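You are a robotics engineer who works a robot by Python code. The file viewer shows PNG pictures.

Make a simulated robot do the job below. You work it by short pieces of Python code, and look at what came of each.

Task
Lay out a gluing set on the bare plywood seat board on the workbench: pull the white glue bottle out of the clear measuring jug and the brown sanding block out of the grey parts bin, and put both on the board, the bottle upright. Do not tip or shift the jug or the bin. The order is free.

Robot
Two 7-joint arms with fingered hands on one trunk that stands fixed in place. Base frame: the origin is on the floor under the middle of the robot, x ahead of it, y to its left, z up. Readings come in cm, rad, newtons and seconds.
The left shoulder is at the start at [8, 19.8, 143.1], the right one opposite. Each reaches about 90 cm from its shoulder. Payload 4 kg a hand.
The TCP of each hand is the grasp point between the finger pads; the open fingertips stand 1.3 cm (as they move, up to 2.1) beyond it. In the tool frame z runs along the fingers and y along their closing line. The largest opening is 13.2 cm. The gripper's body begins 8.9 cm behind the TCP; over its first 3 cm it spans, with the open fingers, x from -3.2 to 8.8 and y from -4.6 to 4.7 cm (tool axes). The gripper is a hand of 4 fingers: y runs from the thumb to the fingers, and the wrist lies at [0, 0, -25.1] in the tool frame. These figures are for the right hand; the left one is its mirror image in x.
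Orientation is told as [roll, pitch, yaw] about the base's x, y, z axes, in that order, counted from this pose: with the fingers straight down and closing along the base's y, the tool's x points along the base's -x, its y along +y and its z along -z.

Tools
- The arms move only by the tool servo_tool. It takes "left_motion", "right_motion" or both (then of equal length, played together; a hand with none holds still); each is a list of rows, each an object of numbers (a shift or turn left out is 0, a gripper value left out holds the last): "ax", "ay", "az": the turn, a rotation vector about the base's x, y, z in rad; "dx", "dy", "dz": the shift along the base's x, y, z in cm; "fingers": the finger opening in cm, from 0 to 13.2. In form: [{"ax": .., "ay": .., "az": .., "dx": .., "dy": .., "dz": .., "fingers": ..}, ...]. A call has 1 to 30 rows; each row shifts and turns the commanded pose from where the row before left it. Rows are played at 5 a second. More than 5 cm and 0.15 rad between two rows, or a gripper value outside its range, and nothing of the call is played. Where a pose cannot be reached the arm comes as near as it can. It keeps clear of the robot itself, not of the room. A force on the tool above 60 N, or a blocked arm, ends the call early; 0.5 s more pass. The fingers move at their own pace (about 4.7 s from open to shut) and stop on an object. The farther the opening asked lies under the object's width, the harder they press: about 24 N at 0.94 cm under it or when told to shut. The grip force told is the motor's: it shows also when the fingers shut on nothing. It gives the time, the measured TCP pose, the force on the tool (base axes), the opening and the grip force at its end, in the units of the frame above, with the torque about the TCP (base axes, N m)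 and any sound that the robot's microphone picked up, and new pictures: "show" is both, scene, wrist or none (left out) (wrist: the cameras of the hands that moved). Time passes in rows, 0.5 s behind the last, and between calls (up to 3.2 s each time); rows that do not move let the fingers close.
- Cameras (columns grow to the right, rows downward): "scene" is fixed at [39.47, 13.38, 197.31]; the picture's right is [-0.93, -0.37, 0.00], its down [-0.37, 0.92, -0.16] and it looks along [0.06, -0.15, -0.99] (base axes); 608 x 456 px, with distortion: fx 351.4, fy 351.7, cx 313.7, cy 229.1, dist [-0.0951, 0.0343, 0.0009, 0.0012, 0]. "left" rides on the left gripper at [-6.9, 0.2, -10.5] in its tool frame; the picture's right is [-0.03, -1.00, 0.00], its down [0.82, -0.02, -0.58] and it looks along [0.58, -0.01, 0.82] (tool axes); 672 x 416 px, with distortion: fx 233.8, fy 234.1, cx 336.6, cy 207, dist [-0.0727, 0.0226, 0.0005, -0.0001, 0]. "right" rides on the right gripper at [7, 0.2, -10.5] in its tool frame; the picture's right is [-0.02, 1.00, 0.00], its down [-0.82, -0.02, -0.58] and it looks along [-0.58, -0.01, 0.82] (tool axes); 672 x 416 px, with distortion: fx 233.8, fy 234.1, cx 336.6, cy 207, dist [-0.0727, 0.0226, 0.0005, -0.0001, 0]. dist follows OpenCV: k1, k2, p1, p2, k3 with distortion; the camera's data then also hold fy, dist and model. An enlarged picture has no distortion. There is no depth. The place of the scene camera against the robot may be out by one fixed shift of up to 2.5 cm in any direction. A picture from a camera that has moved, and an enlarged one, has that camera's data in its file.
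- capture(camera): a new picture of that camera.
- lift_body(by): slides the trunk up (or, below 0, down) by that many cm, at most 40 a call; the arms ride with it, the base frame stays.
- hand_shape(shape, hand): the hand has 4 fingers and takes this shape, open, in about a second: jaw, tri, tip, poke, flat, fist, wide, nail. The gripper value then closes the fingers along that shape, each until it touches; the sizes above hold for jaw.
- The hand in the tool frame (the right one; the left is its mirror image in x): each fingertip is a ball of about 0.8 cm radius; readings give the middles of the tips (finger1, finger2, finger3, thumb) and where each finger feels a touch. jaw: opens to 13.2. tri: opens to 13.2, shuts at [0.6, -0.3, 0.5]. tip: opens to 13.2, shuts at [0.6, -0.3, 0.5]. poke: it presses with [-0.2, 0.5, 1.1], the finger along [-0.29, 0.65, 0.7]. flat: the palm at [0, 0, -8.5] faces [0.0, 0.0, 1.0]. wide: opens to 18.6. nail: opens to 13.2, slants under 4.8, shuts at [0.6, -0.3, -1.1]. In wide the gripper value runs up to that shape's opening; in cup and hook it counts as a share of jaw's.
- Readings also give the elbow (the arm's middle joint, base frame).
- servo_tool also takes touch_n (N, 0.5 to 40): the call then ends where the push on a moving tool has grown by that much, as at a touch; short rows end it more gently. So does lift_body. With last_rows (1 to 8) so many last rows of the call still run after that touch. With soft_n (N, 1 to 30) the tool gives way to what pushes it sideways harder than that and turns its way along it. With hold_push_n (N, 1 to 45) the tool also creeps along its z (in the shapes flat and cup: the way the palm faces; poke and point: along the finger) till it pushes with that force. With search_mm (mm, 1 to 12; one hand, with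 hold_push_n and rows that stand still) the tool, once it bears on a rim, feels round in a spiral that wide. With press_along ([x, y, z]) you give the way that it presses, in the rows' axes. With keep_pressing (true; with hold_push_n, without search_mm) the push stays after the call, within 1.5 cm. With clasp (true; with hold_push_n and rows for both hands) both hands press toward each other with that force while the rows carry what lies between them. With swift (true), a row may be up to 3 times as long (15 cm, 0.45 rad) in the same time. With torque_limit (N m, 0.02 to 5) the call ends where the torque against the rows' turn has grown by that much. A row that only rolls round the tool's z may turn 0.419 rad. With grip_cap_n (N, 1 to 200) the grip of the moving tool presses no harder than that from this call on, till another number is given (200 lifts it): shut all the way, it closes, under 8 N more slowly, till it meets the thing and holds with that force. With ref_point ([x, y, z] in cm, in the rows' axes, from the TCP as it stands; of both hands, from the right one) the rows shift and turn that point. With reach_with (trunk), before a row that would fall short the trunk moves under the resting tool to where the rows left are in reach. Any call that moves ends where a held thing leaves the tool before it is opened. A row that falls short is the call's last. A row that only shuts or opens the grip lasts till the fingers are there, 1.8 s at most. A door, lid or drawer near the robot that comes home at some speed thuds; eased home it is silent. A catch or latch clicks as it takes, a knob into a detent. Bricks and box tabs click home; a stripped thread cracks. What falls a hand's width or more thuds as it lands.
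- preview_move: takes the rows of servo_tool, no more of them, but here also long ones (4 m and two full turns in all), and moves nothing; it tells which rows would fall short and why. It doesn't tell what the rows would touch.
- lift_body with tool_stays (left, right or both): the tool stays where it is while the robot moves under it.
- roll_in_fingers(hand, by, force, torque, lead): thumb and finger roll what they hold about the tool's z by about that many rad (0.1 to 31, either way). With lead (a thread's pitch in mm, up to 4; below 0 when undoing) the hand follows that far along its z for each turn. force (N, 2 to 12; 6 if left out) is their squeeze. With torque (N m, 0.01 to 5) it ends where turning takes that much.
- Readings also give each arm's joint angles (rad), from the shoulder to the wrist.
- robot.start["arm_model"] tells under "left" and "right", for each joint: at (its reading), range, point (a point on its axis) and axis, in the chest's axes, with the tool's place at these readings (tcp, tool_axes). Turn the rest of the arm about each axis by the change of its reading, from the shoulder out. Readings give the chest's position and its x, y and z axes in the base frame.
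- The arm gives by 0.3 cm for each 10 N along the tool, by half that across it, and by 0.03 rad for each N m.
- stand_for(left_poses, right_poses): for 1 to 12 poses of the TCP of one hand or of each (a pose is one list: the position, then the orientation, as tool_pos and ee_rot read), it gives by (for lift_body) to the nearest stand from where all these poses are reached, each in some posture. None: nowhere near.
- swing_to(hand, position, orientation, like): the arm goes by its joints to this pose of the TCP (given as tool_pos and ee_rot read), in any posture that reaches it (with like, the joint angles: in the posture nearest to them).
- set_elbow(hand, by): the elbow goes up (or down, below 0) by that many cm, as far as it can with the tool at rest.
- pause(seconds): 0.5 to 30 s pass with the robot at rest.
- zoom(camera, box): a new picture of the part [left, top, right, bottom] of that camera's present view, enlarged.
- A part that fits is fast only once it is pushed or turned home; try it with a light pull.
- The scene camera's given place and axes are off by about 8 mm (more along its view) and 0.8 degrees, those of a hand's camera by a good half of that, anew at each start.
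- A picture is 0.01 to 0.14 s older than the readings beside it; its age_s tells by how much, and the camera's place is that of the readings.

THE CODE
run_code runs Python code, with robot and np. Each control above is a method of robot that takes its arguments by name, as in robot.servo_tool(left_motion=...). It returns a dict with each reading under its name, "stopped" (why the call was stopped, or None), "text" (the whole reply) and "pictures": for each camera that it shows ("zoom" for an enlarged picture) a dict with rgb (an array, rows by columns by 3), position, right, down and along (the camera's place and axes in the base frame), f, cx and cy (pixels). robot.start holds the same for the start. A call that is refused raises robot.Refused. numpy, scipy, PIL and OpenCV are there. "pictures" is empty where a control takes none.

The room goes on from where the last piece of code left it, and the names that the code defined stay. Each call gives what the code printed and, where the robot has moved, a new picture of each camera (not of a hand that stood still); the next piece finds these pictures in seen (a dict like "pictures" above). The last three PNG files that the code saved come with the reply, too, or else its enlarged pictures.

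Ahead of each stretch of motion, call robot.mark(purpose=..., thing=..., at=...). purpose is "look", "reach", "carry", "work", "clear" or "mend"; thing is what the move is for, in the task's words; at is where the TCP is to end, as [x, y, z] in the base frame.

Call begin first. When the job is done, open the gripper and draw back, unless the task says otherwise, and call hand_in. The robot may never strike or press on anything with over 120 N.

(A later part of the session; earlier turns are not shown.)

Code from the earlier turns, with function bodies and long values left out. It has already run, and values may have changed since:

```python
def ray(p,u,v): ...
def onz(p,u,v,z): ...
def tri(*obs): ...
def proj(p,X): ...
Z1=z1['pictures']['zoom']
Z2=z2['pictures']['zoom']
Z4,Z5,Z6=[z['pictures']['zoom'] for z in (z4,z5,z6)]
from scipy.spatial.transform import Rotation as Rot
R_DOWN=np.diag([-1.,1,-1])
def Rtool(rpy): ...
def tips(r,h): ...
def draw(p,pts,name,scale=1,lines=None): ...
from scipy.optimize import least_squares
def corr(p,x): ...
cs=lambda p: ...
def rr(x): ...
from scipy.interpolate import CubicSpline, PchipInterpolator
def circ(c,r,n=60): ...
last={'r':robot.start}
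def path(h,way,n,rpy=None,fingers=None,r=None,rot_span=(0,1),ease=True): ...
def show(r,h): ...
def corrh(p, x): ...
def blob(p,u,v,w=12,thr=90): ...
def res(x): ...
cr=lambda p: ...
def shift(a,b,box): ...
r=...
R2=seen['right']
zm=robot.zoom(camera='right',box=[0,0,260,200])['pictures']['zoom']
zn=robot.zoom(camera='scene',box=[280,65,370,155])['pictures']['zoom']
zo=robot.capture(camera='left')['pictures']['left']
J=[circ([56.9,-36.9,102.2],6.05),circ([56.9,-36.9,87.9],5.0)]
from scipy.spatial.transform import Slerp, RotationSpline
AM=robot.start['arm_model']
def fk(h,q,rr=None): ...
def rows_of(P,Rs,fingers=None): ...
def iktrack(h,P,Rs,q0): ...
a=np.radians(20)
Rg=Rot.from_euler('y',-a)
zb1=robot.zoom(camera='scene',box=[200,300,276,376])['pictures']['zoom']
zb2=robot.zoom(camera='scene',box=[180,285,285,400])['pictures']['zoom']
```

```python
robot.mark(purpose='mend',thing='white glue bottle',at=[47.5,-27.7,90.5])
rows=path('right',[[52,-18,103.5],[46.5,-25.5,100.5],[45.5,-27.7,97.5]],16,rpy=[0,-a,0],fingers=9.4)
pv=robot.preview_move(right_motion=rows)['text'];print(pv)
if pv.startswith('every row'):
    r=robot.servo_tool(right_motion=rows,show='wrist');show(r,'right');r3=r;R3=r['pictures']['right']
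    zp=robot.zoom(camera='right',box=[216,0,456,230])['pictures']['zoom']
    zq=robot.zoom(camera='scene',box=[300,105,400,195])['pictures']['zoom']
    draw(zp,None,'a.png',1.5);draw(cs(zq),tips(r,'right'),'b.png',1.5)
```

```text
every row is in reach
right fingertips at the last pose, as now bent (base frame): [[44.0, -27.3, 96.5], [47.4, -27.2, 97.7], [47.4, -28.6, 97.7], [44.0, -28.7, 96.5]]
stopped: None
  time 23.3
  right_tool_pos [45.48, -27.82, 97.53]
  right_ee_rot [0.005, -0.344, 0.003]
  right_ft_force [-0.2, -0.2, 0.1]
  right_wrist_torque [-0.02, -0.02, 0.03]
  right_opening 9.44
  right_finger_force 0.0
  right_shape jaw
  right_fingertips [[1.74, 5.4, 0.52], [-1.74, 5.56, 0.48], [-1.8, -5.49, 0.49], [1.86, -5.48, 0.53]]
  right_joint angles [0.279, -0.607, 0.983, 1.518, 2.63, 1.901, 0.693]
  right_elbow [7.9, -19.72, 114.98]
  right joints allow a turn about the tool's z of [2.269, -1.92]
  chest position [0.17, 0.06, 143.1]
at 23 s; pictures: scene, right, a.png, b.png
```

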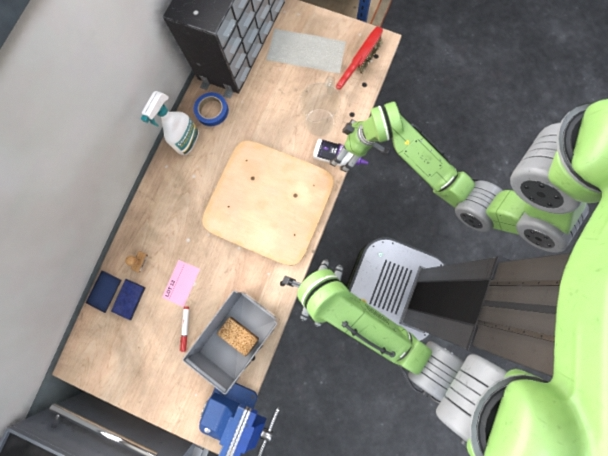

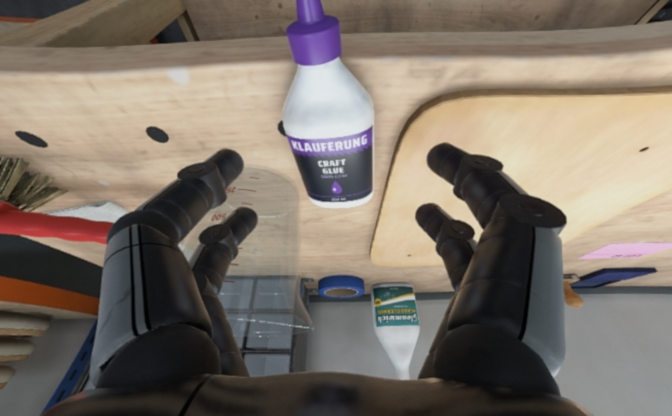

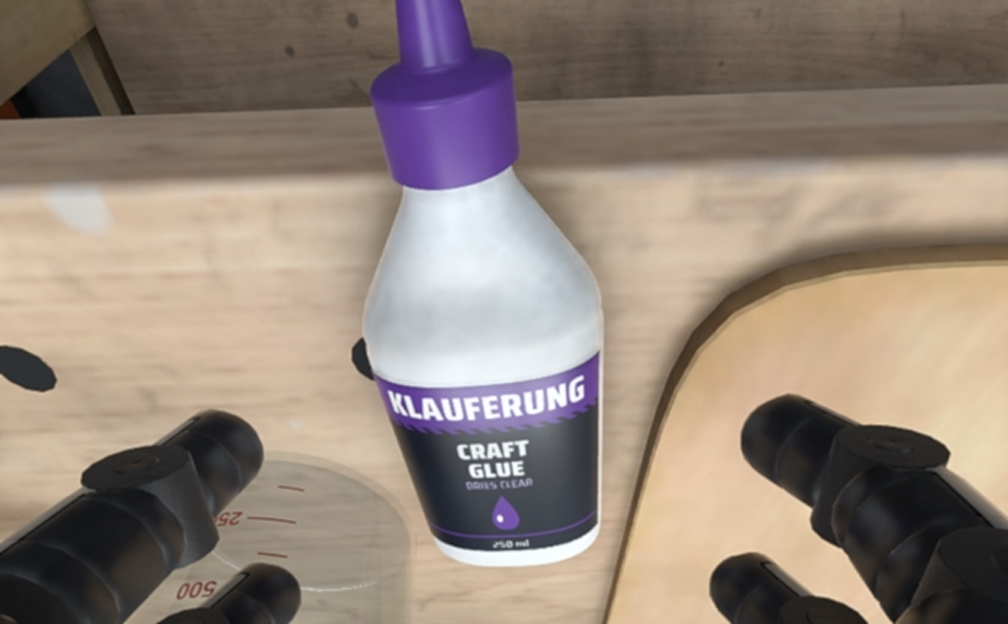

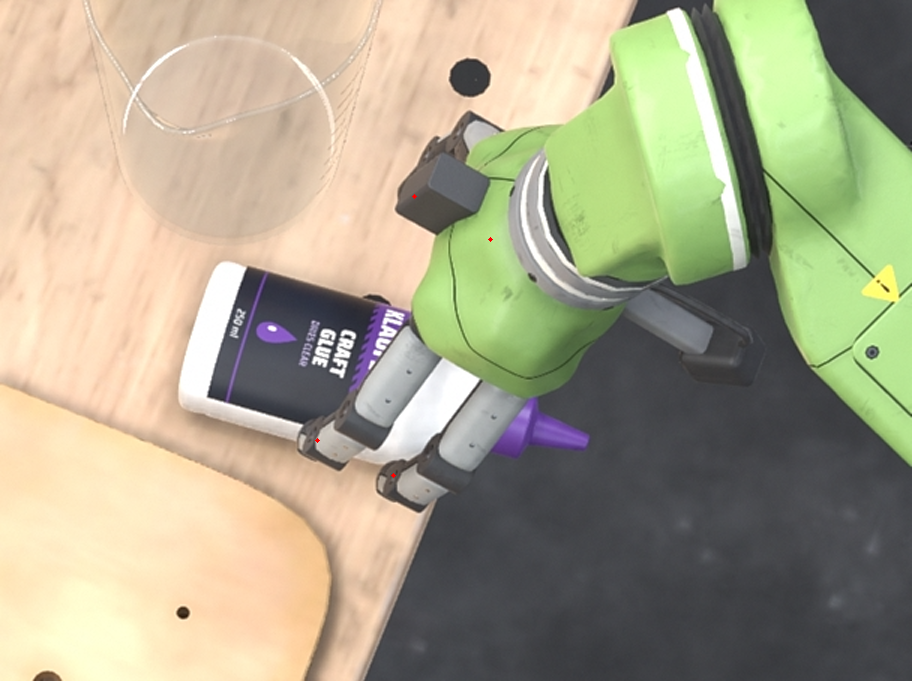

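```python
k=1/1.5
print('drop',tri((cr(zp),500*k,518*k),(cs(zq),271*k,326*k),(cr(zm),430*k,3*k)))
print('250',tri((cr(zp),511*k,544*k),(cs(zq),238*k,325*k),(cr(zm),475*k,77*k)))
print('cap top',tri((cr(zp),442*k,77*k),(cs(zq),528*k,427*k)))
for z in (89.8,90.0,90.2):
    print(z,'tip',onz(cs(zq),588*k,441*k,z).round(2),'base',onz(cs(zq),222*k,265*k,z).round(2),onz(cs(zq),182*k,405*k,z).round(2))
    print('   L',[onz(cr(zp),u*k,v*k,z).round(2) for u,v in [(364,325),(377,380),(436,540)]],'R',[onz(cr(zp),u*k,v*k,z).round(2) for u,v in [(602,300),(603,352),(601,525)]])
def bottle(base,Rb,w=3.35,t=2.1,n=2.6):
    # Rb columns: thickness, width, axis
    th=np.linspace(0,2*np.pi,60);cx=np.sign(np.cos(th))*np.abs(np.cos(th))**(2/n);sx=np.sign(np.sin(th))*np.abs(np.sin(th))**(2/n)
    L=[np.c_[t*cx,w*sx,np.full(60,s_)] for s_ in (0.3,5,9.7)]+[circ([0,0,s_],r_) for s_,r_ in ((13.3,1.43),(14.8,1.43),(17.7,.35))]
    return [l@Rb.T+base for l in L]
def lying(yaw): return (Rot.from_euler('z',yaw)*Rot.from_euler('y',-np.pi/2)).as_matrix()
B=bottle(np.array([54.2,-27.6,90.0]),lying(0.09))
draw(cr(zp),None,'a.png',1.5,B);draw(cs(zq),None,'b.png',1.5,B);draw(cr(zm),None,'c.png',1.5,B)
print('board edge',[onz(cr(zp),u*k,v*k,89.05).round(2) for u,v in [(740,303),(700,345),(673,395),(650,465),(630,540)]])
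```

```text
drop (array([ 51.24, -28.05,  92.2 ]), [0.01, 0.11, 0.11])
250 (array([ 52.62, -27.66,  92.21]), [0.07, 0.05, 0.06])
cap top (array([ 39.72, -28.65,  90.54]), [0.08, 0.08])
89.8 tip [ 37.05 -29.24  89.8 ] base [ 54.62 -30.82  89.8 ] [ 53.88 -24.28  89.8 ]
   L [array([ 45.5, -31.6,  89.8]), array([ 47.36, -31.63,  89.8 ]), array([ 55.49, -30.87,  89.8 ])] R [array([ 45.01, -25.03,  89.8 ]), array([ 46.66, -24.84,  89.8 ]), array([ 54.82, -24.11,  89.8 ])]
90.0 tip [ 37.06 -29.16  90.  ] base [ 54.59 -30.74  90.  ] [ 53.85 -24.21  90.  ]
   L [array([ 45.37, -31.55,  90.  ]), array([ 47.21, -31.57,  90.  ]), array([ 55.23, -30.82,  90.  ])] R [array([ 44.89, -25.07,  90.  ]), array([ 46.51, -24.88,  90.  ]), array([ 54.57, -24.15,  90.  ])]
90.2 tip [ 37.06 -29.09  90.2 ] base [ 54.56 -30.66  90.2 ] [ 53.83 -24.14  90.2 ]
   L [array([ 45.23, -31.49,  90.2 ]), array([ 47.05, -31.52,  90.2 ]), array([ 54.97, -30.78,  90.2 ])] R [array([ 44.76, -25.1 ,  90.2 ]), array([ 46.36, -24.91,  90.2 ]), array([ 54.31, -24.2 ,  90.2 ])]
board edge [array([ 45.73, -20.96,  89.05]), array([ 47.08, -21.78,  89.05]), array([ 48.96, -22.23,  89.05]), array([ 52.23, -22.45,  89.05]), array([ 56.9 , -22.56,  89.05])]
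at 23 s; pictures: a.png, b.png, c.png
```

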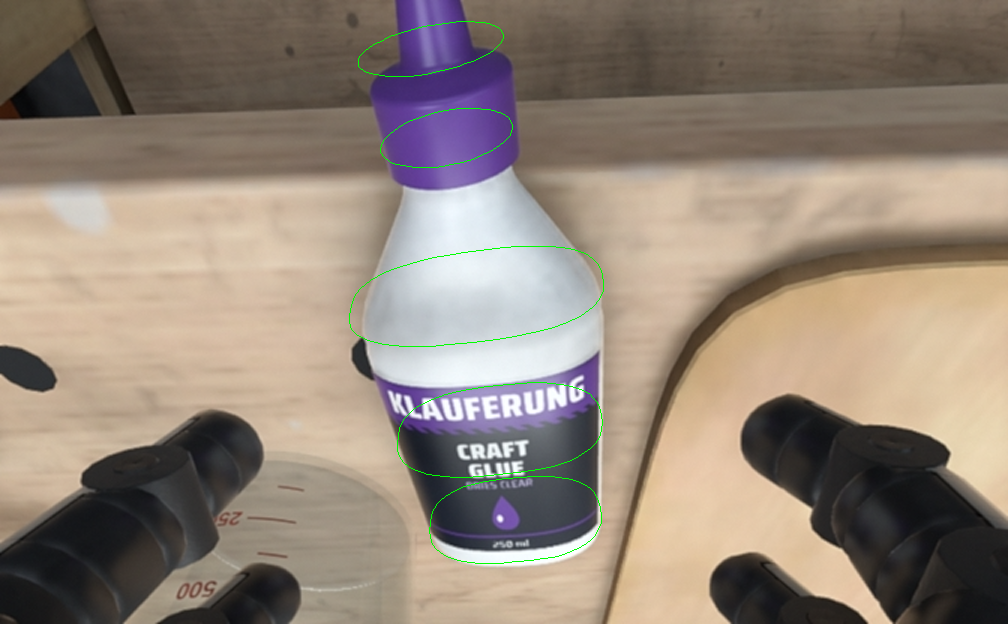

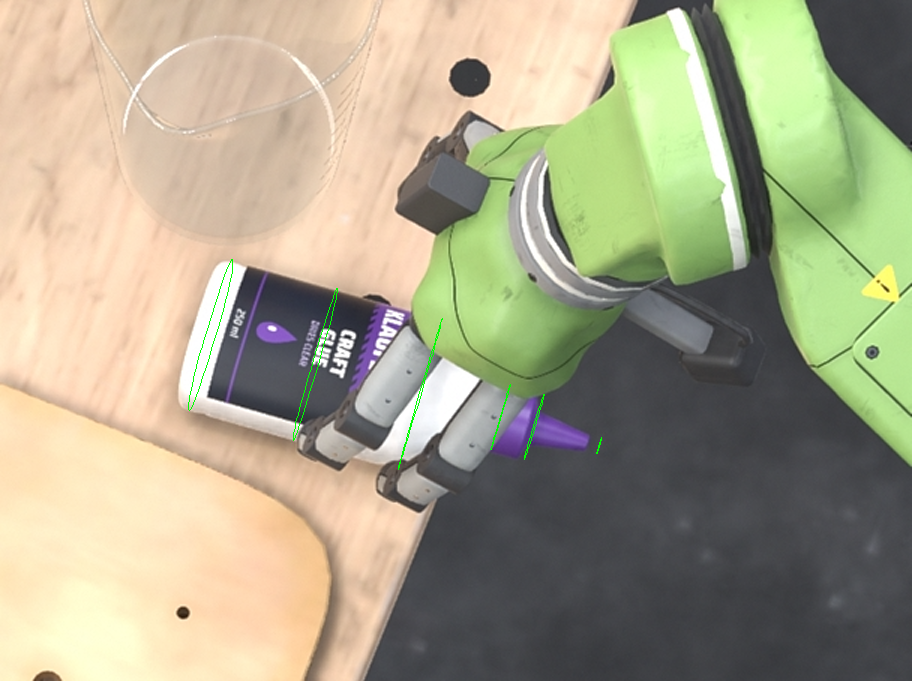

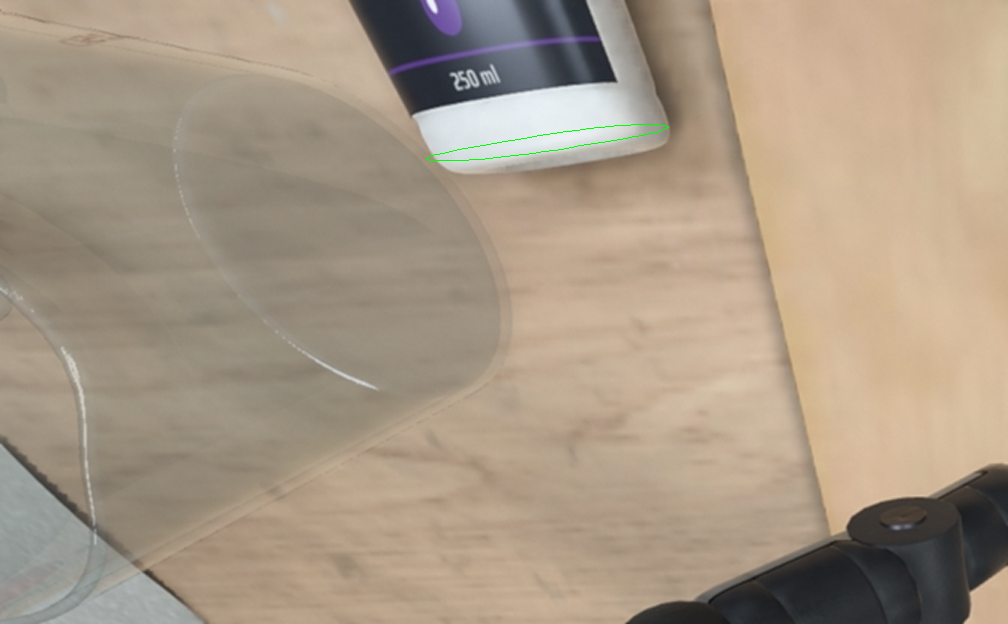

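```python
a=np.radians(16)
robot.mark(purpose='mend',thing='white glue bottle',at=[48.03,-28.0,90.45])
rows=path('right',[[48.03,-27.98,90.45]],8,rpy=[0,-a,0.08],fingers=8.3,rot_span=(0,.6))
r=robot.servo_tool(right_motion=rows,touch_n=5,show='wrist');show(r,'right')
zr=robot.zoom(camera='right',box=[186,0,486,260])['pictures']['zoom']
zs=robot.zoom(camera='scene',box=[295,105,385,185])['pictures']['zoom']
B=bottle(np.array([54.55,-27.5,90.05]),lying(0.08),w=3.25,t=2.15)
draw(cr(zr),tips(r,'right'),'a.png',1.5,B);draw(cs(zs),tips(r,'right'),'b.png',1.5);print(tips(r,'right').round(2))
```

```text
stopped: None
  time 26.7
  right_tool_pos [47.98, -28.02, 90.22]
  right_ee_rot [0.0, -0.289, 0.078]
  right_ft_force [-0.2, 0.0, -0.5]
  right_wrist_torque [-0.02, -0.03, 0.0]
  right_opening 8.29
  right_finger_force 0.0
  right_shape jaw
  right_fingertips [[1.81, 4.82, 0.52], [-1.8, 4.89, 0.52], [-1.81, -4.93, 0.48], [1.73, -4.88, 0.55]]
  right_joint angles [0.26, -0.412, 0.822, 1.304, 2.704, 1.731, 0.702]
  right_elbow [11.26, -20.68, 113.8]
  right joints allow a turn about the tool's z of [2.269, -3.665]
  chest position [0.2, 0.05, 143.1]
[[ 46.02 -23.34  89.21]
 [ 49.47 -23.    90.23]
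 [ 50.23 -32.79  90.28]
 [ 46.86 -33.    89.2 ]]
at 27 s; pictures: scene, right, a.png, b.png
```

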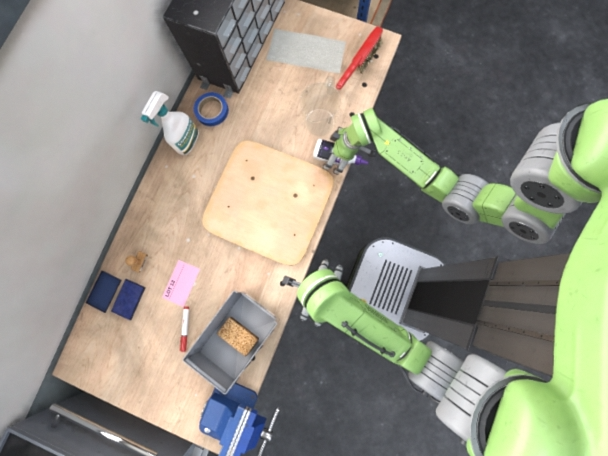

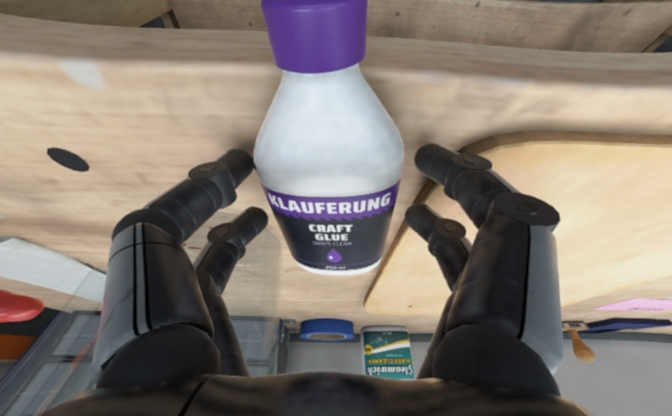

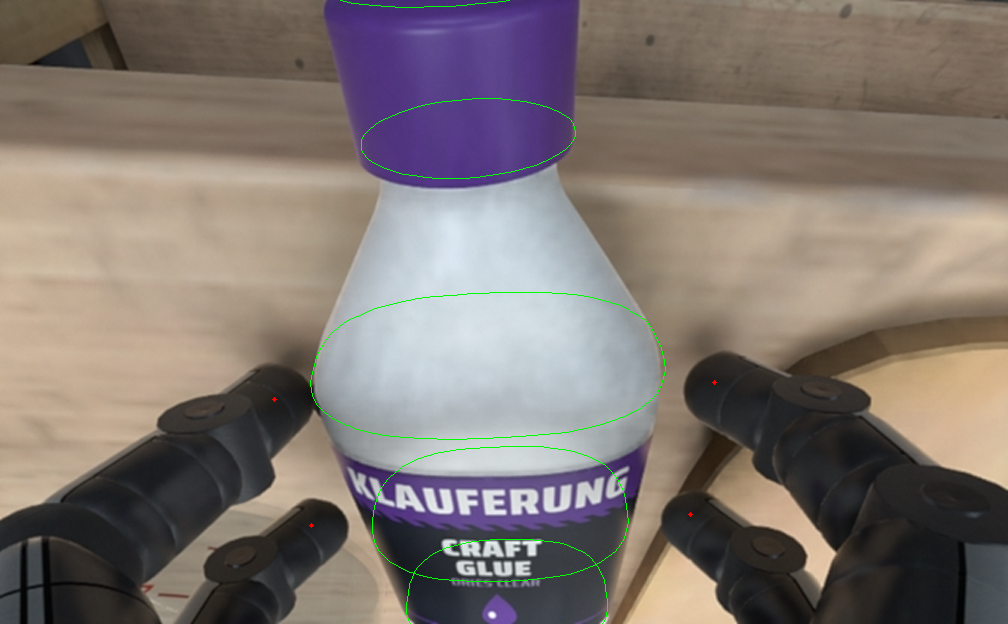

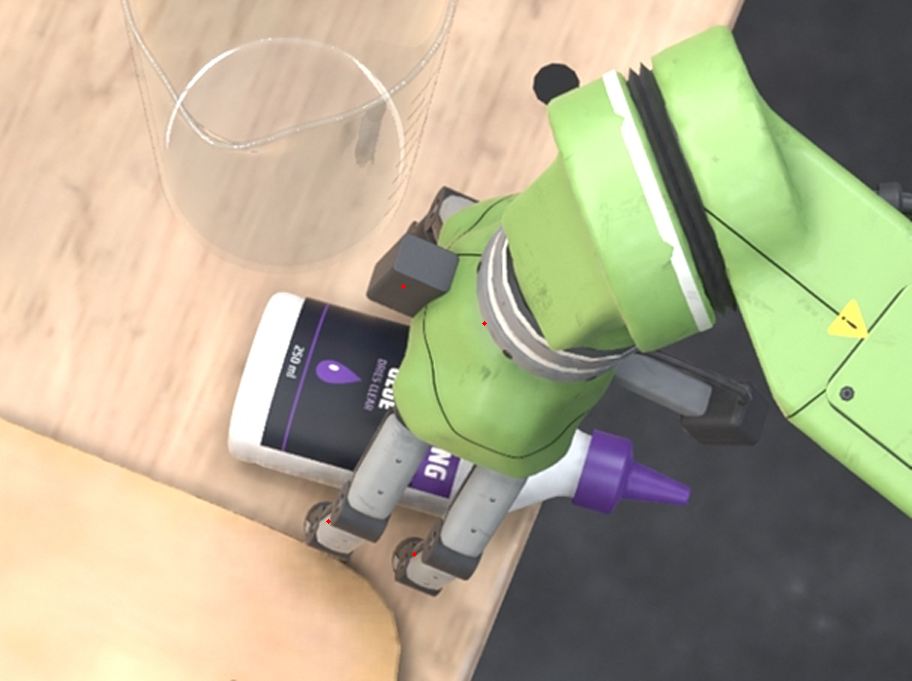

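```python
robot.mark(purpose='mend',thing='white glue bottle',at=[48.0,-28.0,90.42])
r=robot.servo_tool(right_motion=[dict(dz=0.2,dx=0.03,fingers=5.0),dict(fingers=5.0),{},{},{},{},{},{}],grip_cap_n=24,show='wrist');show(r,'right')
zr2=robot.zoom(camera='right',box=[186,0,486,290])['pictures']['zoom'];rg=r
draw(cr(zr2),tips(r,'right'),'a.png',1.5,B);print(tips(r,'right').round(2))
if 'right_touch' in r: print([None if t is None else (np.array(r['right_tool_pos'])+Rtool(r['right_ee_rot'])@t).round(2) for t in r['right_touch']])
```

```text
stopped: None
  time 28.5
  right_tool_pos [48.19, -28.11, 90.39]
  right_ee_rot [-0.002, -0.289, 0.077]
  right_ft_force [0.2, -0.3, -0.3]
  right_mean force [-0.1, -0.03, 0.0]
  right_wrist_torque [0.02, -0.06, 0.0]
  right_opening 5.86
  right_finger_force 21.7
  right_shape jaw
  right_fingertips [[1.84, 3.56, 0.43], [-1.76, 3.68, 0.48], [-1.87, -3.71, 0.51], [1.91, -3.76, 0.46]]
  right_touch [[1.8, 3.13, 0.41], [-1.84, 3.13, 0.52], [-1.88, -3.24, 0.5], [1.67, -3.31, 0.4]]
  right_joint angles [0.26, -0.415, 0.827, 1.307, 2.702, 1.737, 0.7]
  right_elbow [11.26, -20.68, 113.8]
  right joints allow a turn about the tool's z of [2.269, -3.665]
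  chest position [0.22, 0.05, 143.1]
[[ 46.28 -24.69  89.45]
 [ 49.73 -24.3   90.42]
 [ 50.41 -31.66  90.44]
 [ 46.78 -31.99  89.41]]
[array([ 46.35, -25.11,  89.48]), array([ 49.86, -24.84,  90.41]), array([ 50.38, -31.19,  90.45]), array([ 46.96, -31.53,  89.54])]
at 29 s; pictures: scene, right, a.png
```

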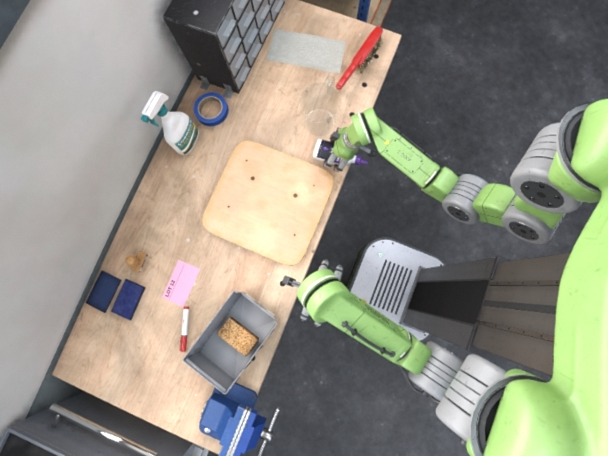

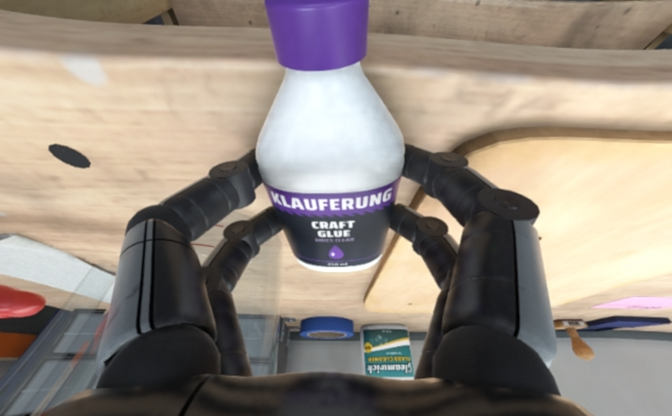

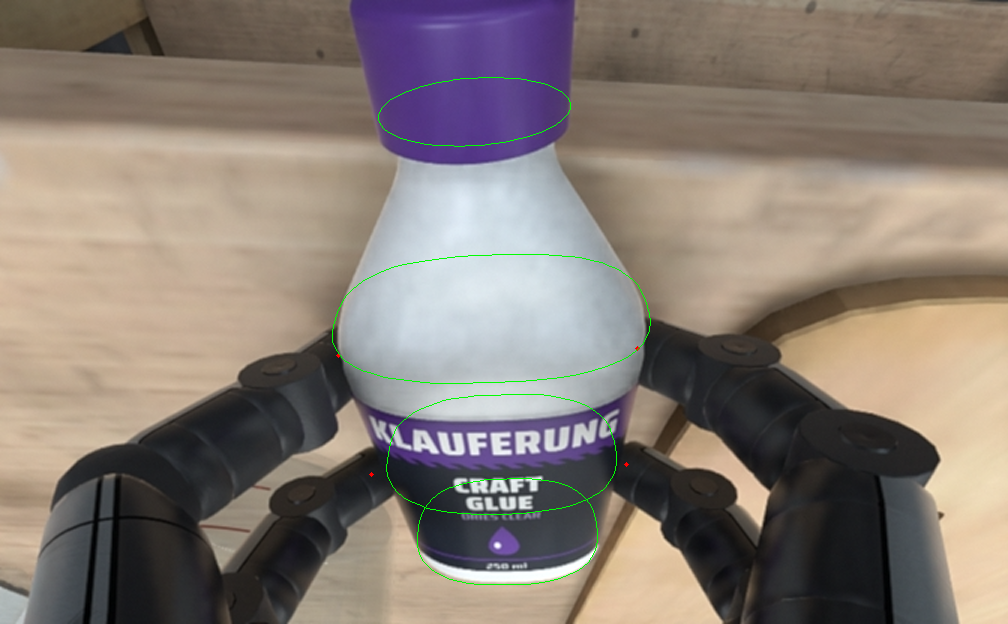

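```python
Rg=Rot.from_euler('xyz',rg['right_ee_rot']);Pg=np.array(rg['right_tool_pos'])
Tg=Rtool(rg['right_ee_rot'])
b_base=Tg.T@(np.array([54.55,-27.5,90.05])-Pg);b_R=Tg.T@lying(0.08)
def held(p,T,**kw): return bottle(p+T@b_base,T@b_R,w=3.2,t=2.15)
robot.mark(purpose='mend',thing='white glue bottle',at=[46.5,-26.5,99])
rows=path('right',[[47.2,-27.9,94],[46.5,-26.5,99]],9)+[{},{}]
r=robot.servo_tool(right_motion=rows,show='wrist');show(r,'right')
zr3=robot.zoom(camera='right',box=[186,0,486,290])['pictures']['zoom']
draw(cr(zr3),tips(r,'right'),'a.png',1.5,held(np.array(r['right_tool_pos']),Rtool(r['right_ee_rot'])))
def turnpath(az,end,mid,n=30):
    Rp=Rot.from_euler('z',np.radians(az-180))*Rot.from_euler('y',np.pi/2)*Rot.from_euler('z',-0.08)*Rg
    R_0=Rot.from_euler('xyz',r['right_ee_rot'])
    t=np.linspace(0,1,n+1);s_=0.35*t+0.65*(3*t**2-2*t**3)
    P=CubicSpline([0,.5,1],np.array([r['right_tool_pos'],mid,end]))(s_)
    sl=Slerp([0,1],Rot.concatenate([R_0,Rp]))
    return P,[sl(min(x,1)) for x in s_],Rp
P,Rs,Rp=turnpath(-15,[60,-13.5,98.5],[50,-19,104])
Q=iktrack('right',P,Rs,r['right_joint angles'])
hp=np.array([[x,y,z] for x in(-3,3) for y,z in((-4.6,1.3),(4.6,1.3),(-7,-4),(7,-4),(-5,-12),(5,-12))]+[[8.8,0,-9],[8.8,0,-13],[-7,0,-15]])
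for i in range(0,31,3):
    T=Rs[i].as_matrix()@R_DOWN;pts=np.vstack(held(P[i],T)+[hp@T.T+P[i]])
    dj=np.hypot(np.maximum(np.hypot(pts[:,0]-56.9,pts[:,1]+36.5)-6.8,0),np.maximum(pts[:,2]-102.3,0)).min()
    J=fk('right',Q[i])[2]
    print(i,P[i].round(1),'minz',pts[:,2].min().round(1),'jug',dj.round(1),'wrist',J[5].round(1),'elb',J[3].round(1),J[2].round(1),Q[i].round(2))
print(robot.preview_move(right_motion=rows_of(P,Rs))['text'])
```

```text
stopped: None
  time 30.8
  right_tool_pos [46.52, -26.37, 99.11]
  right_ee_rot [-0.002, -0.289, 0.078]
  right_ft_force [-0.7, 0.1, -3.9]
  right_mean force [-0.06, 0.45, -2.42]
  right_wrist_torque [0.01, -0.04, -0.01]
  right_opening 5.86
  right_finger_force 21.8
  right_shape jaw
  right_fingertips [[1.84, 3.56, 0.43], [-1.76, 3.68, 0.48], [-1.87, -3.71, 0.51], [1.9, -3.68, 0.49]]
  right_touch [[1.8, 3.2, 0.34], [-1.76, 3.12, 0.54], [-1.8, -3.24, 0.51], [1.79, -3.25, 0.38]]
  right_joint angles [0.223, -0.55, 1.037, 1.459, 2.534, 2.051, 0.6]
  right_elbow [10.39, -20.26, 115.61]
  right joints allow a turn about the tool's z of [2.443, -2.269]
  chest position [0.22, 0.05, 143.1]
0 [ 46.5 -26.4  99.1] minz 96.6 jug 1.8 wrist [ 39.4 -26.9 123.2] elb [ 10.4 -20.1 115.6] [ -0.4 -17.6 128.7] [ 0.23 -0.54  1.03  1.45  2.54  2.04  0.6 ]
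3 [ 46.6 -25.5 100.1] minz 97.4 jug 2.7 wrist [ 39.6 -24.1 124.2] elb [ 10.3 -19.9 116. ] [ -0.9 -18.3 129. ] [ 0.14 -0.57  1.07  1.45  2.43  2.06  0.53]
6 [ 46.8 -24.2 101.5] minz 98.3 jug 3.9 wrist [ 39.8 -19.8 125.2] elb [ 10.3 -19.6 116.6] [ -1.4 -19.5 129.2] [ 0.01 -0.6   1.13  1.44  2.27  2.07  0.42]
9 [ 47.4 -22.5 102.8] minz 98.7 jug 5.6 wrist [ 39.5 -14.7 125.3] elb [ 10.2 -19.3 117.2] [ -1.6 -21.1 129.5] [-0.16 -0.62  1.18  1.4   2.09  2.05  0.29]
12 [ 48.5 -20.8 103.7] minz 98.6 jug 6.8 wrist [ 38.6  -9.7 124. ] elb [ 10.1 -18.9 117.3] [ -1.4 -22.7 129.6] [-0.31 -0.63  1.2   1.34  1.92  1.97  0.17]
15 [ 50. -19. 104.] minz 97.9 jug 8.7 wrist [ 37.3  -5.8 121.3] elb [  9.8 -18.8 117. ] [ -0.9 -23.8 129.5] [-0.44 -0.63  1.17  1.28  1.8   1.84  0.05]
18 [ 52.  -17.4 103.6] minz 96.8 jug 9.4 wrist [ 36.1  -3.8 117.5] elb [  9.4 -18.9 116.4] [ -0.4 -24.4 129.4] [-0.51 -0.62  1.12  1.22  1.73  1.64 -0.06]
21 [ 54.3 -16.  102.5] minz 95.5 jug 9.1 wrist [ 35.4  -3.6 113.5] elb [  8.9 -19.1 115.7] [ -0.2 -24.4 129.3] [-0.53 -0.6   1.05  1.17  1.69  1.4  -0.14]
24 [ 56.6 -14.8 101. ] minz 94.3 jug 9.4 wrist [ 35.4  -4.7 110. ] elb [  8.8 -19.2 115.1] [  0.  -24.  129.1] [-0.5  -0.58  0.99  1.11  1.67  1.14 -0.21]
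27 [ 58.6 -14.   99.6] minz 93.2 jug 10.2 wrist [ 36.   -6.2 107.3] elb [  9.1 -19.1 114.7] [  0.3 -23.4 128.7] [-0.45 -0.54  0.94  1.05  1.65  0.91 -0.26]
30 [ 60.  -13.5  98.5] minz 92.4 jug 10.3 wrist [ 36.7  -7.3 105.7] elb [  9.6 -18.9 114.4] [  0.6 -22.8 128.4] [-0.4  -0.51  0.91  1.    1.63  0.76 -0.29]
every row is in reach
right fingertips at the last pose, as now bent (base frame): [[60.0, -17.3, 100.1], [59.0, -17.1, 96.7], [60.9, -10.0, 96.7], [61.9, -10.2, 100.2]]
at 31 s; pictures: scene, right, a.png
```

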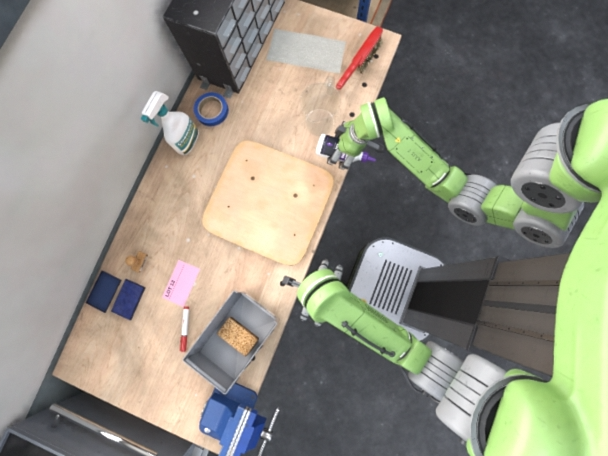

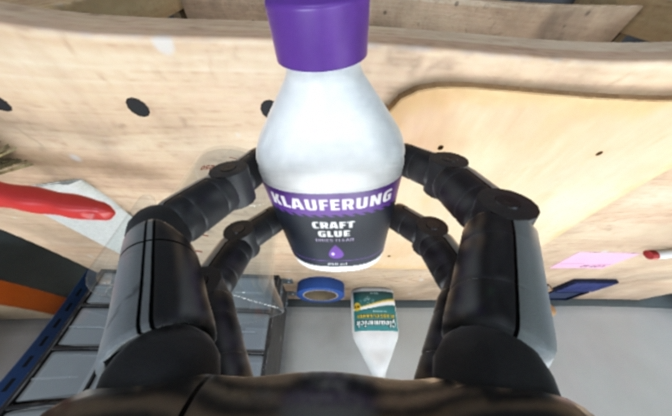

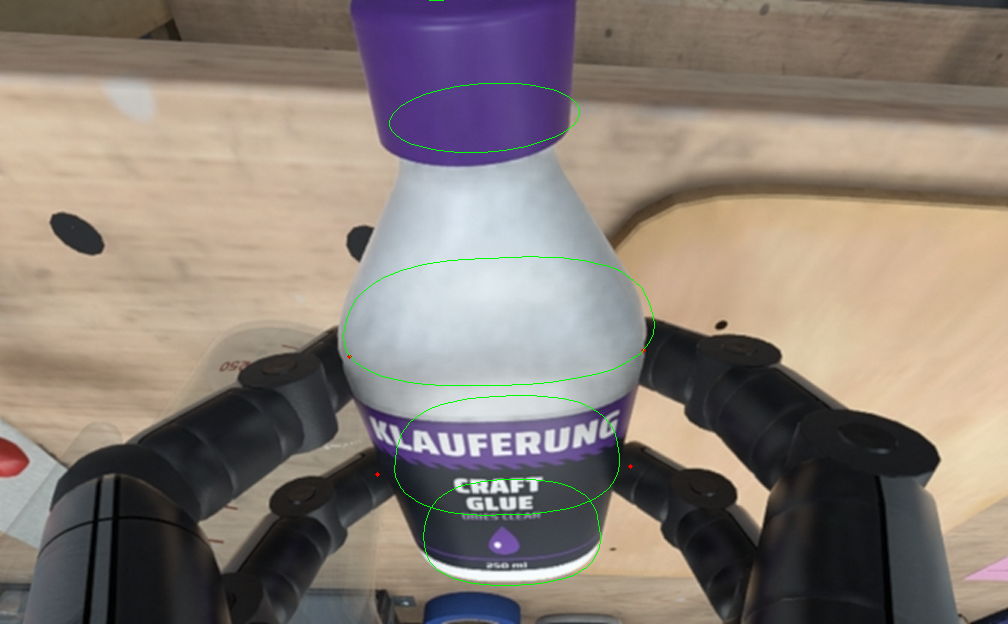

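```python
P,Rs,Rp=turnpath(-14,[60,-14,97.6],[49.5,-22.5,104.5])
Q=iktrack('right',P,Rs,r['right_joint angles'])
dj=[];wy=[]
for i in range(31):
    T=Rs[i].as_matrix()@R_DOWN;pts=np.vstack(held(P[i],T)+[hp@T.T+P[i]])
    dj.append(np.hypot(np.maximum(np.hypot(pts[:,0]-56.9,pts[:,1]+36.5)-6.8,0),np.maximum(pts[:,2]-102.3,0)).min());wy.append(fk('right',Q[i])[2][5][1])
print(np.round(dj,1),max(wy))
rows=rows_of(P,Rs);pv=robot.preview_move(right_motion=rows)['text'];print(pv)
if pv.startswith('every row') and min(dj)>1.5 and max(wy)<-5.5:
    robot.mark(purpose='carry',thing='white glue bottle',at=[60,-14,95.4])
    r=robot.servo_tool(right_motion=rows,show='wrist');show(r,'right');print(r.get('heard'))
    zr4=robot.zoom(camera='right',box=[186,0,486,290])['pictures']['zoom']
    zs=robot.zoom(camera='scene',box=[235,125,325,205])['pictures']['zoom']
    Bh=held(np.array(r['right_tool_pos']),Rtool(r['right_ee_rot']))
    draw(cr(zr4),tips(r,'right'),'a.png',1.5,Bh);draw(cs(zs),None,'b.png',1.5,Bh)
    print('axis',(Rtool(r['right_ee_rot'])@b_R)[:,2],'base',np.array(r['right_tool_pos'])+Rtool(r['right_ee_rot'])@b_base)
```

```text
[1.8 1.9 2.1 2.2 2.3 2.5 2.7 3.1 3.7 4.4 4.6 4.9 5.3 5.8 6.4 6.5 6.6 6.6
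 6.7 6.8 6.6 6.5 6.6 6.9 7.4 8.  8.7 9.  9.2 9.5 9.7] -6.646475399361878
every row is in reach
right fingertips at the last pose, as now bent (base frame): [[60.1, -17.8, 99.3], [59.1, -17.6, 95.8], [60.8, -10.5, 95.8], [61.8, -10.7, 99.4]]
stopped: None
  time 37.9
  right_tool_pos [60.13, -14.05, 97.65]
  right_ee_rot [-0.003, 1.284, 2.899]
  right_ft_force [0.4, 0.6, -2.8]
  right_wrist_torque [-0.01, 0.0, 0.01]
  right_opening 5.86
  right_finger_force 21.8
  right_shape jaw
  right_fingertips [[1.84, 3.56, 0.43], [-1.76, 3.68, 0.48], [-1.87, -3.71, 0.51], [1.93, -3.85, 0.56]]
  right_touch [[1.76, 3.07, 0.44], [-1.79, 3.21, 0.48], [-1.83, -3.32, 0.55], [1.76, -3.28, 0.32]]
  right_joint angles [-0.382, -0.483, 0.829, 1.044, 1.627, 0.712, -0.274]
  right_elbow [9.36, -19.27, 114.23]
  right joints allow a turn about the tool's z of [3.491, -3.316]
  chest position [0.39, 0.01, 143.2]
None
axis [-0.0014896   0.00316552  0.99999388] base [ 60.44575817 -14.24847289  91.26265272]
at 38 s; pictures: scene, right, a.png, b.png
```

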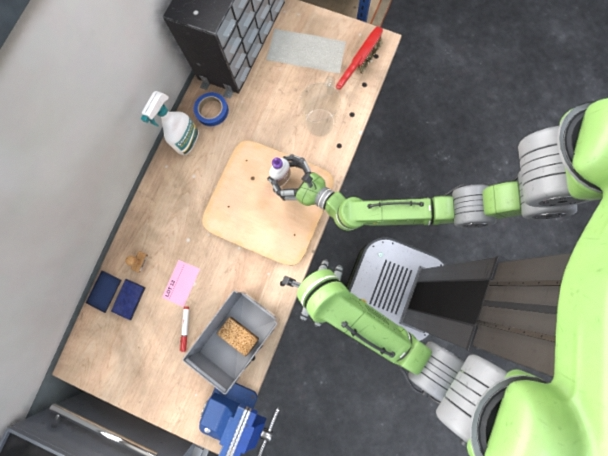

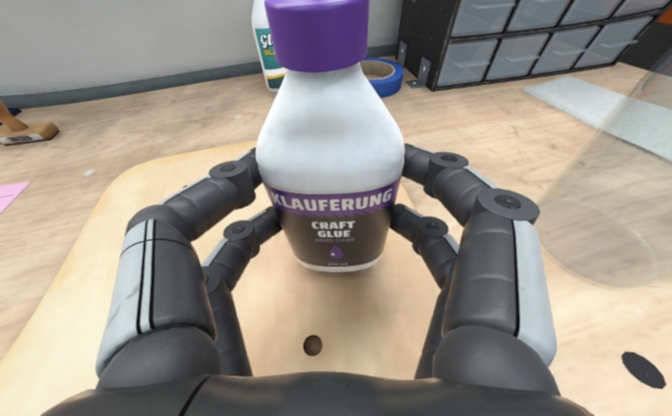

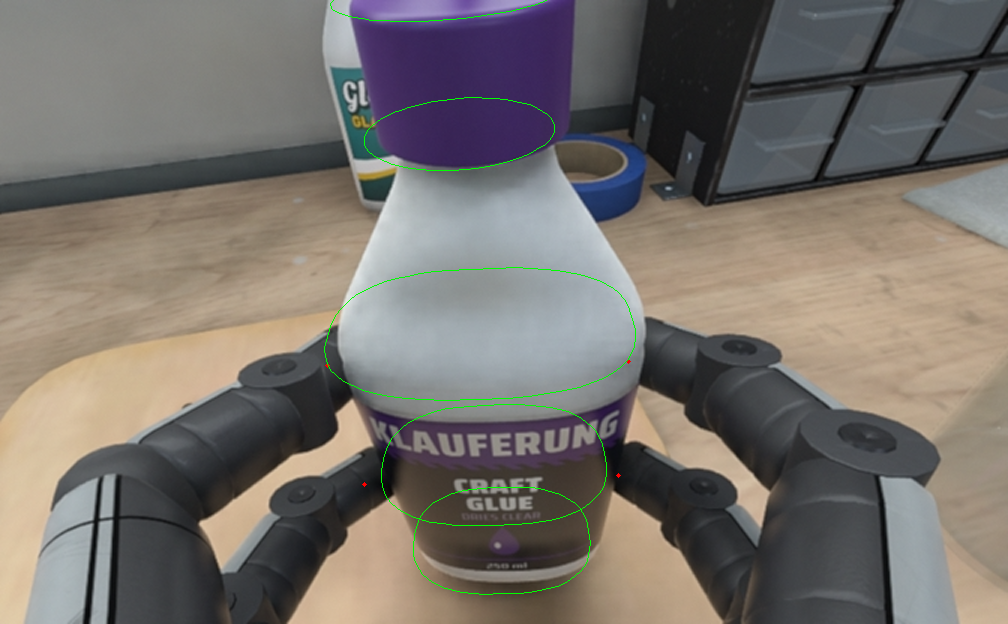

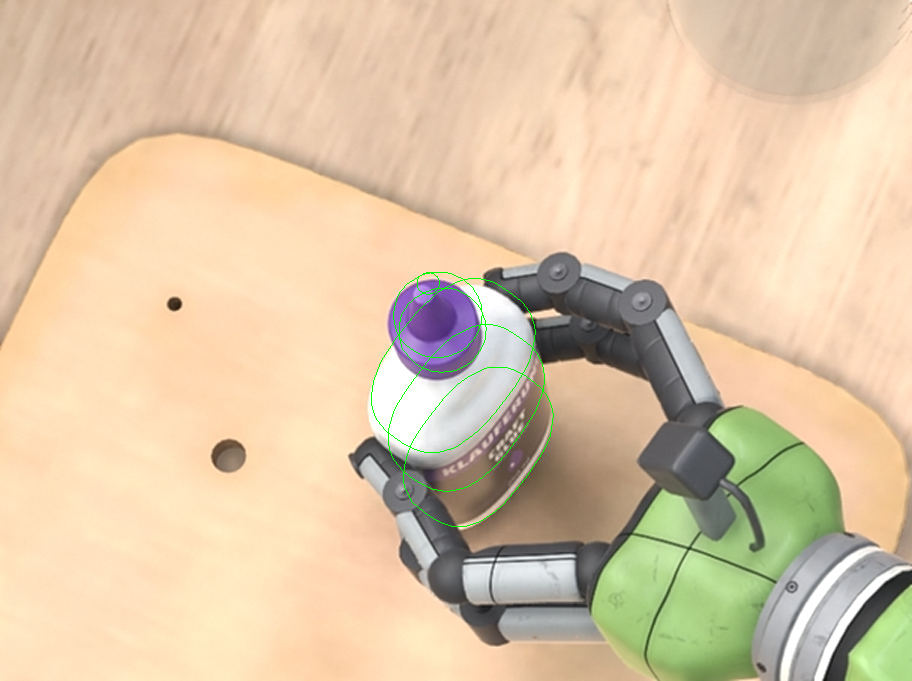

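```python
robot.mark(purpose='carry',thing='white glue bottle',at=[60.1,-14.05,95.35])
r=robot.servo_tool(right_motion=[dict(dz=-.4)]*4+[dict(dz=-.15)]*9,touch_n=3,show='wrist');show(r,'right')
zr5=robot.zoom(camera='right',box=[186,0,486,290])['pictures']['zoom']
print(shift(zr4,zr5,[250,270,420,350]),shift(zr4,zr5,[230,60,400,130]))
```

```text
stopped: stopped in row 10 (right hand): the force on the tool changed by as much as was asked; the commanded pose now lies on the row's line, as far along as the tool got
  time 40.5
  right_tool_pos [60.1, -14.1, 95.69]
  right_ee_rot [-0.001, 1.282, 2.901]
  right_ft_force [0.3, -0.3, -2.7]
  right_wrist_torque [0.02, 0.02, 0.0]
  right_opening 5.86
  right_finger_force 20.9
  right_shape jaw
  right_fingertips [[1.84, 3.56, 0.43], [-1.76, 3.68, 0.48], [-1.87, -3.71, 0.51], [1.93, -3.85, 0.56]]
  right_touch [[1.82, 3.08, 0.43], [-1.77, 3.19, 0.5], [-1.76, -3.24, 0.4], [1.84, -3.25, 0.4]]
  right_joint angles [-0.379, -0.435, 0.761, 1.018, 1.566, 0.698, -0.194]
  right_elbow [9.77, -18.93, 113.19]
  right joints allow a turn about the tool's z of [3.316, -3.316]
  chest position [0.38, 0.03, 143.19]
[0.02262855 0.03673359] [1.1917421 6.351554 ]
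at 40 s; pictures: scene, right, 069_zoom.png
```

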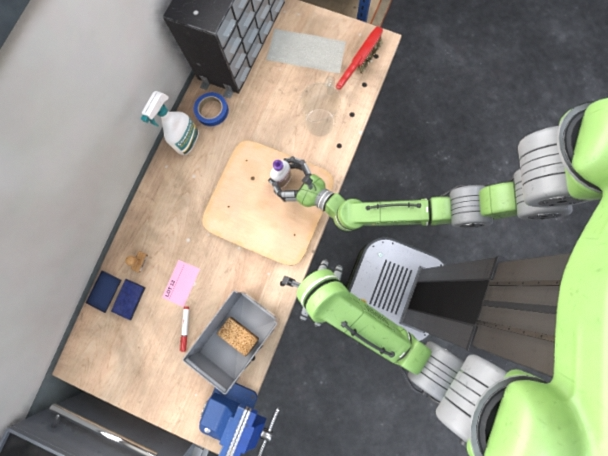

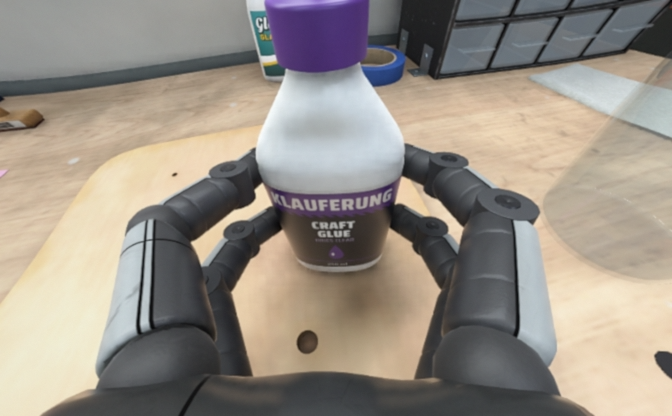

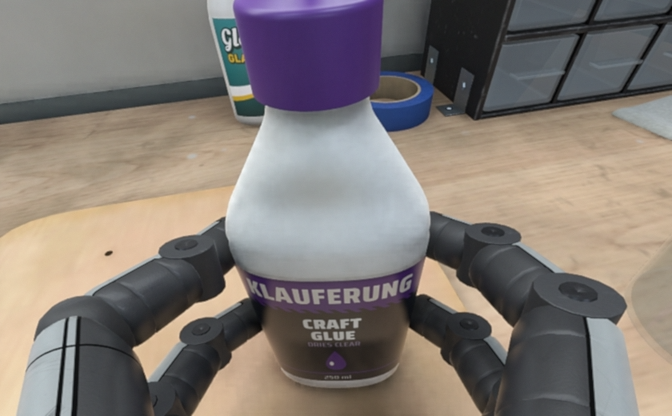

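```python
robot.mark(purpose='carry',thing='white glue bottle',at=[60.1,-14.1,95.45])
r=robot.servo_tool(right_motion=[dict(dz=-.12),dict(dz=-.1),{},{},{},{}]);show(r,'right')
```

```text
stopped: None
  time 42.5
  right_tool_pos [60.01, -14.03, 95.72]
  right_ee_rot [-0.011, 1.289, 2.89]
  right_ft_force [0.2, -0.3, 4.1]
  right_mean force [-0.03, -0.14, -0.85]
  right_wrist_torque [0.06, 0.02, -0.01]
  right_opening 5.84
  right_finger_force 21.2
  right_shape jaw
  right_fingertips [[1.84, 3.56, 0.43], [-1.76, 3.68, 0.48], [-1.87, -3.71, 0.51], [1.93, -3.85, 0.56]]
  right_touch [[1.74, 3.14, 0.4], [-1.78, 3.24, 0.44], [-1.72, -3.35, 0.57], [1.87, -3.28, 0.45]]
  right_joint angles [-0.382, -0.426, 0.747, 1.016, 1.552, 0.698, -0.175]
  right_elbow [9.53, -19.04, 113.18]
  right joints allow a turn about the tool's z of [3.316, -3.316]
  chest position [0.01, -0.02, 143.17]
at 43 s; pictures: scene
```

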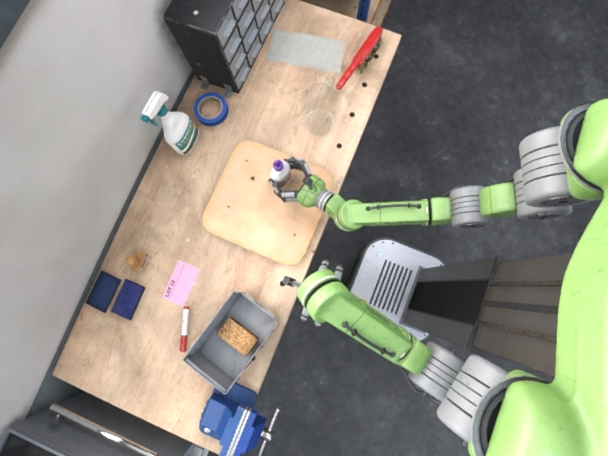

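```python
p0=np.array(r['right_tool_pos']);tz=Rtool(r['right_ee_rot'])[:,2]
way=[p0-6*tz,[49,-13.5,101],[44,-19,105]]
rows=path('right',way,14,rpy=[0,0.9,2.89],rot_span=(0.3,1))
pv=robot.preview_move(right_motion=rows)['text'];print(pv)
Pw=p0+np.cumsum([[q['dx'],q['dy'],q['dz']] for q in rows],0);Rw=[];Rc=Rot.from_euler('xyz',r['right_ee_rot'])
for q in rows: Rc=Rot.from_rotvec([q['ax'],q['ay'],q['az']])*Rc;Rw.append(Rc)
Q=iktrack('right',Pw,Rw,r['right_joint angles']);W=np.array([fk('right',q)[2][5] for q in Q]);print(W[::2].round(1),Q[::3].round(2))
robot.mark(purpose='clear',thing='white glue bottle',at=[44,-19,105])
r=robot.servo_tool(right_motion=[dict(fingers=10.5)],show='wrist');show(r,'right')
```

```text
every row is in reach
right fingertips at the last pose, as now bent (base frame): [[44.5, -22.9, 105.7], [42.3, -22.4, 102.9], [44.2, -15.3, 102.9], [46.4, -15.7, 105.8]]
[[ 35.8  -8.  102.8]
 [ 33.5  -7.3 103.4]
 [ 30.5  -6.9 104.8]
 [ 28.   -7.5 109.4]
 [ 26.3  -8.7 113.9]
 [ 25.4 -11.1 117.5]
 [ 25.  -13.4 119.9]] [[-0.4  -0.44  0.76  1.03  1.56  0.72 -0.19]
 [-0.48 -0.58  0.81  1.13  1.55  0.82 -0.23]
 [-0.54 -0.85  1.01  1.31  1.77  0.95 -0.49]
 [-0.5  -1.11  1.19  1.49  2.02  1.05 -0.79]
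 [-0.35 -1.29  1.3   1.62  2.25  1.06 -1.05]]
stopped: None
  time 45.8
  right_tool_pos [59.91, -14.06, 96.23]
  right_ee_rot [-0.005, 1.286, 2.898]
  right_ft_force [0.2, 1.0, 0.1]
  right_mean force [0.06, -0.12, 0.07]
  right_wrist_torque [-0.01, 0.03, -0.02]
  right_opening 10.44
  right_finger_force 0.1
  right_shape jaw
  right_fingertips [[1.86, 6.02, 0.52], [-1.78, 6.02, 0.54], [-1.8, -5.97, 0.56], [1.81, -6.11, 0.58]]
  right_joint angles [-0.384, -0.445, 0.775, 1.025, 1.578, 0.703, -0.209]
  right_elbow [9.41, -19.43, 113.05]
  right joints allow a turn about the tool's z of [3.316, -3.316]
  chest position [0.19, -0.06, 143.32]
at 46 s; pictures: scene, right, left
```

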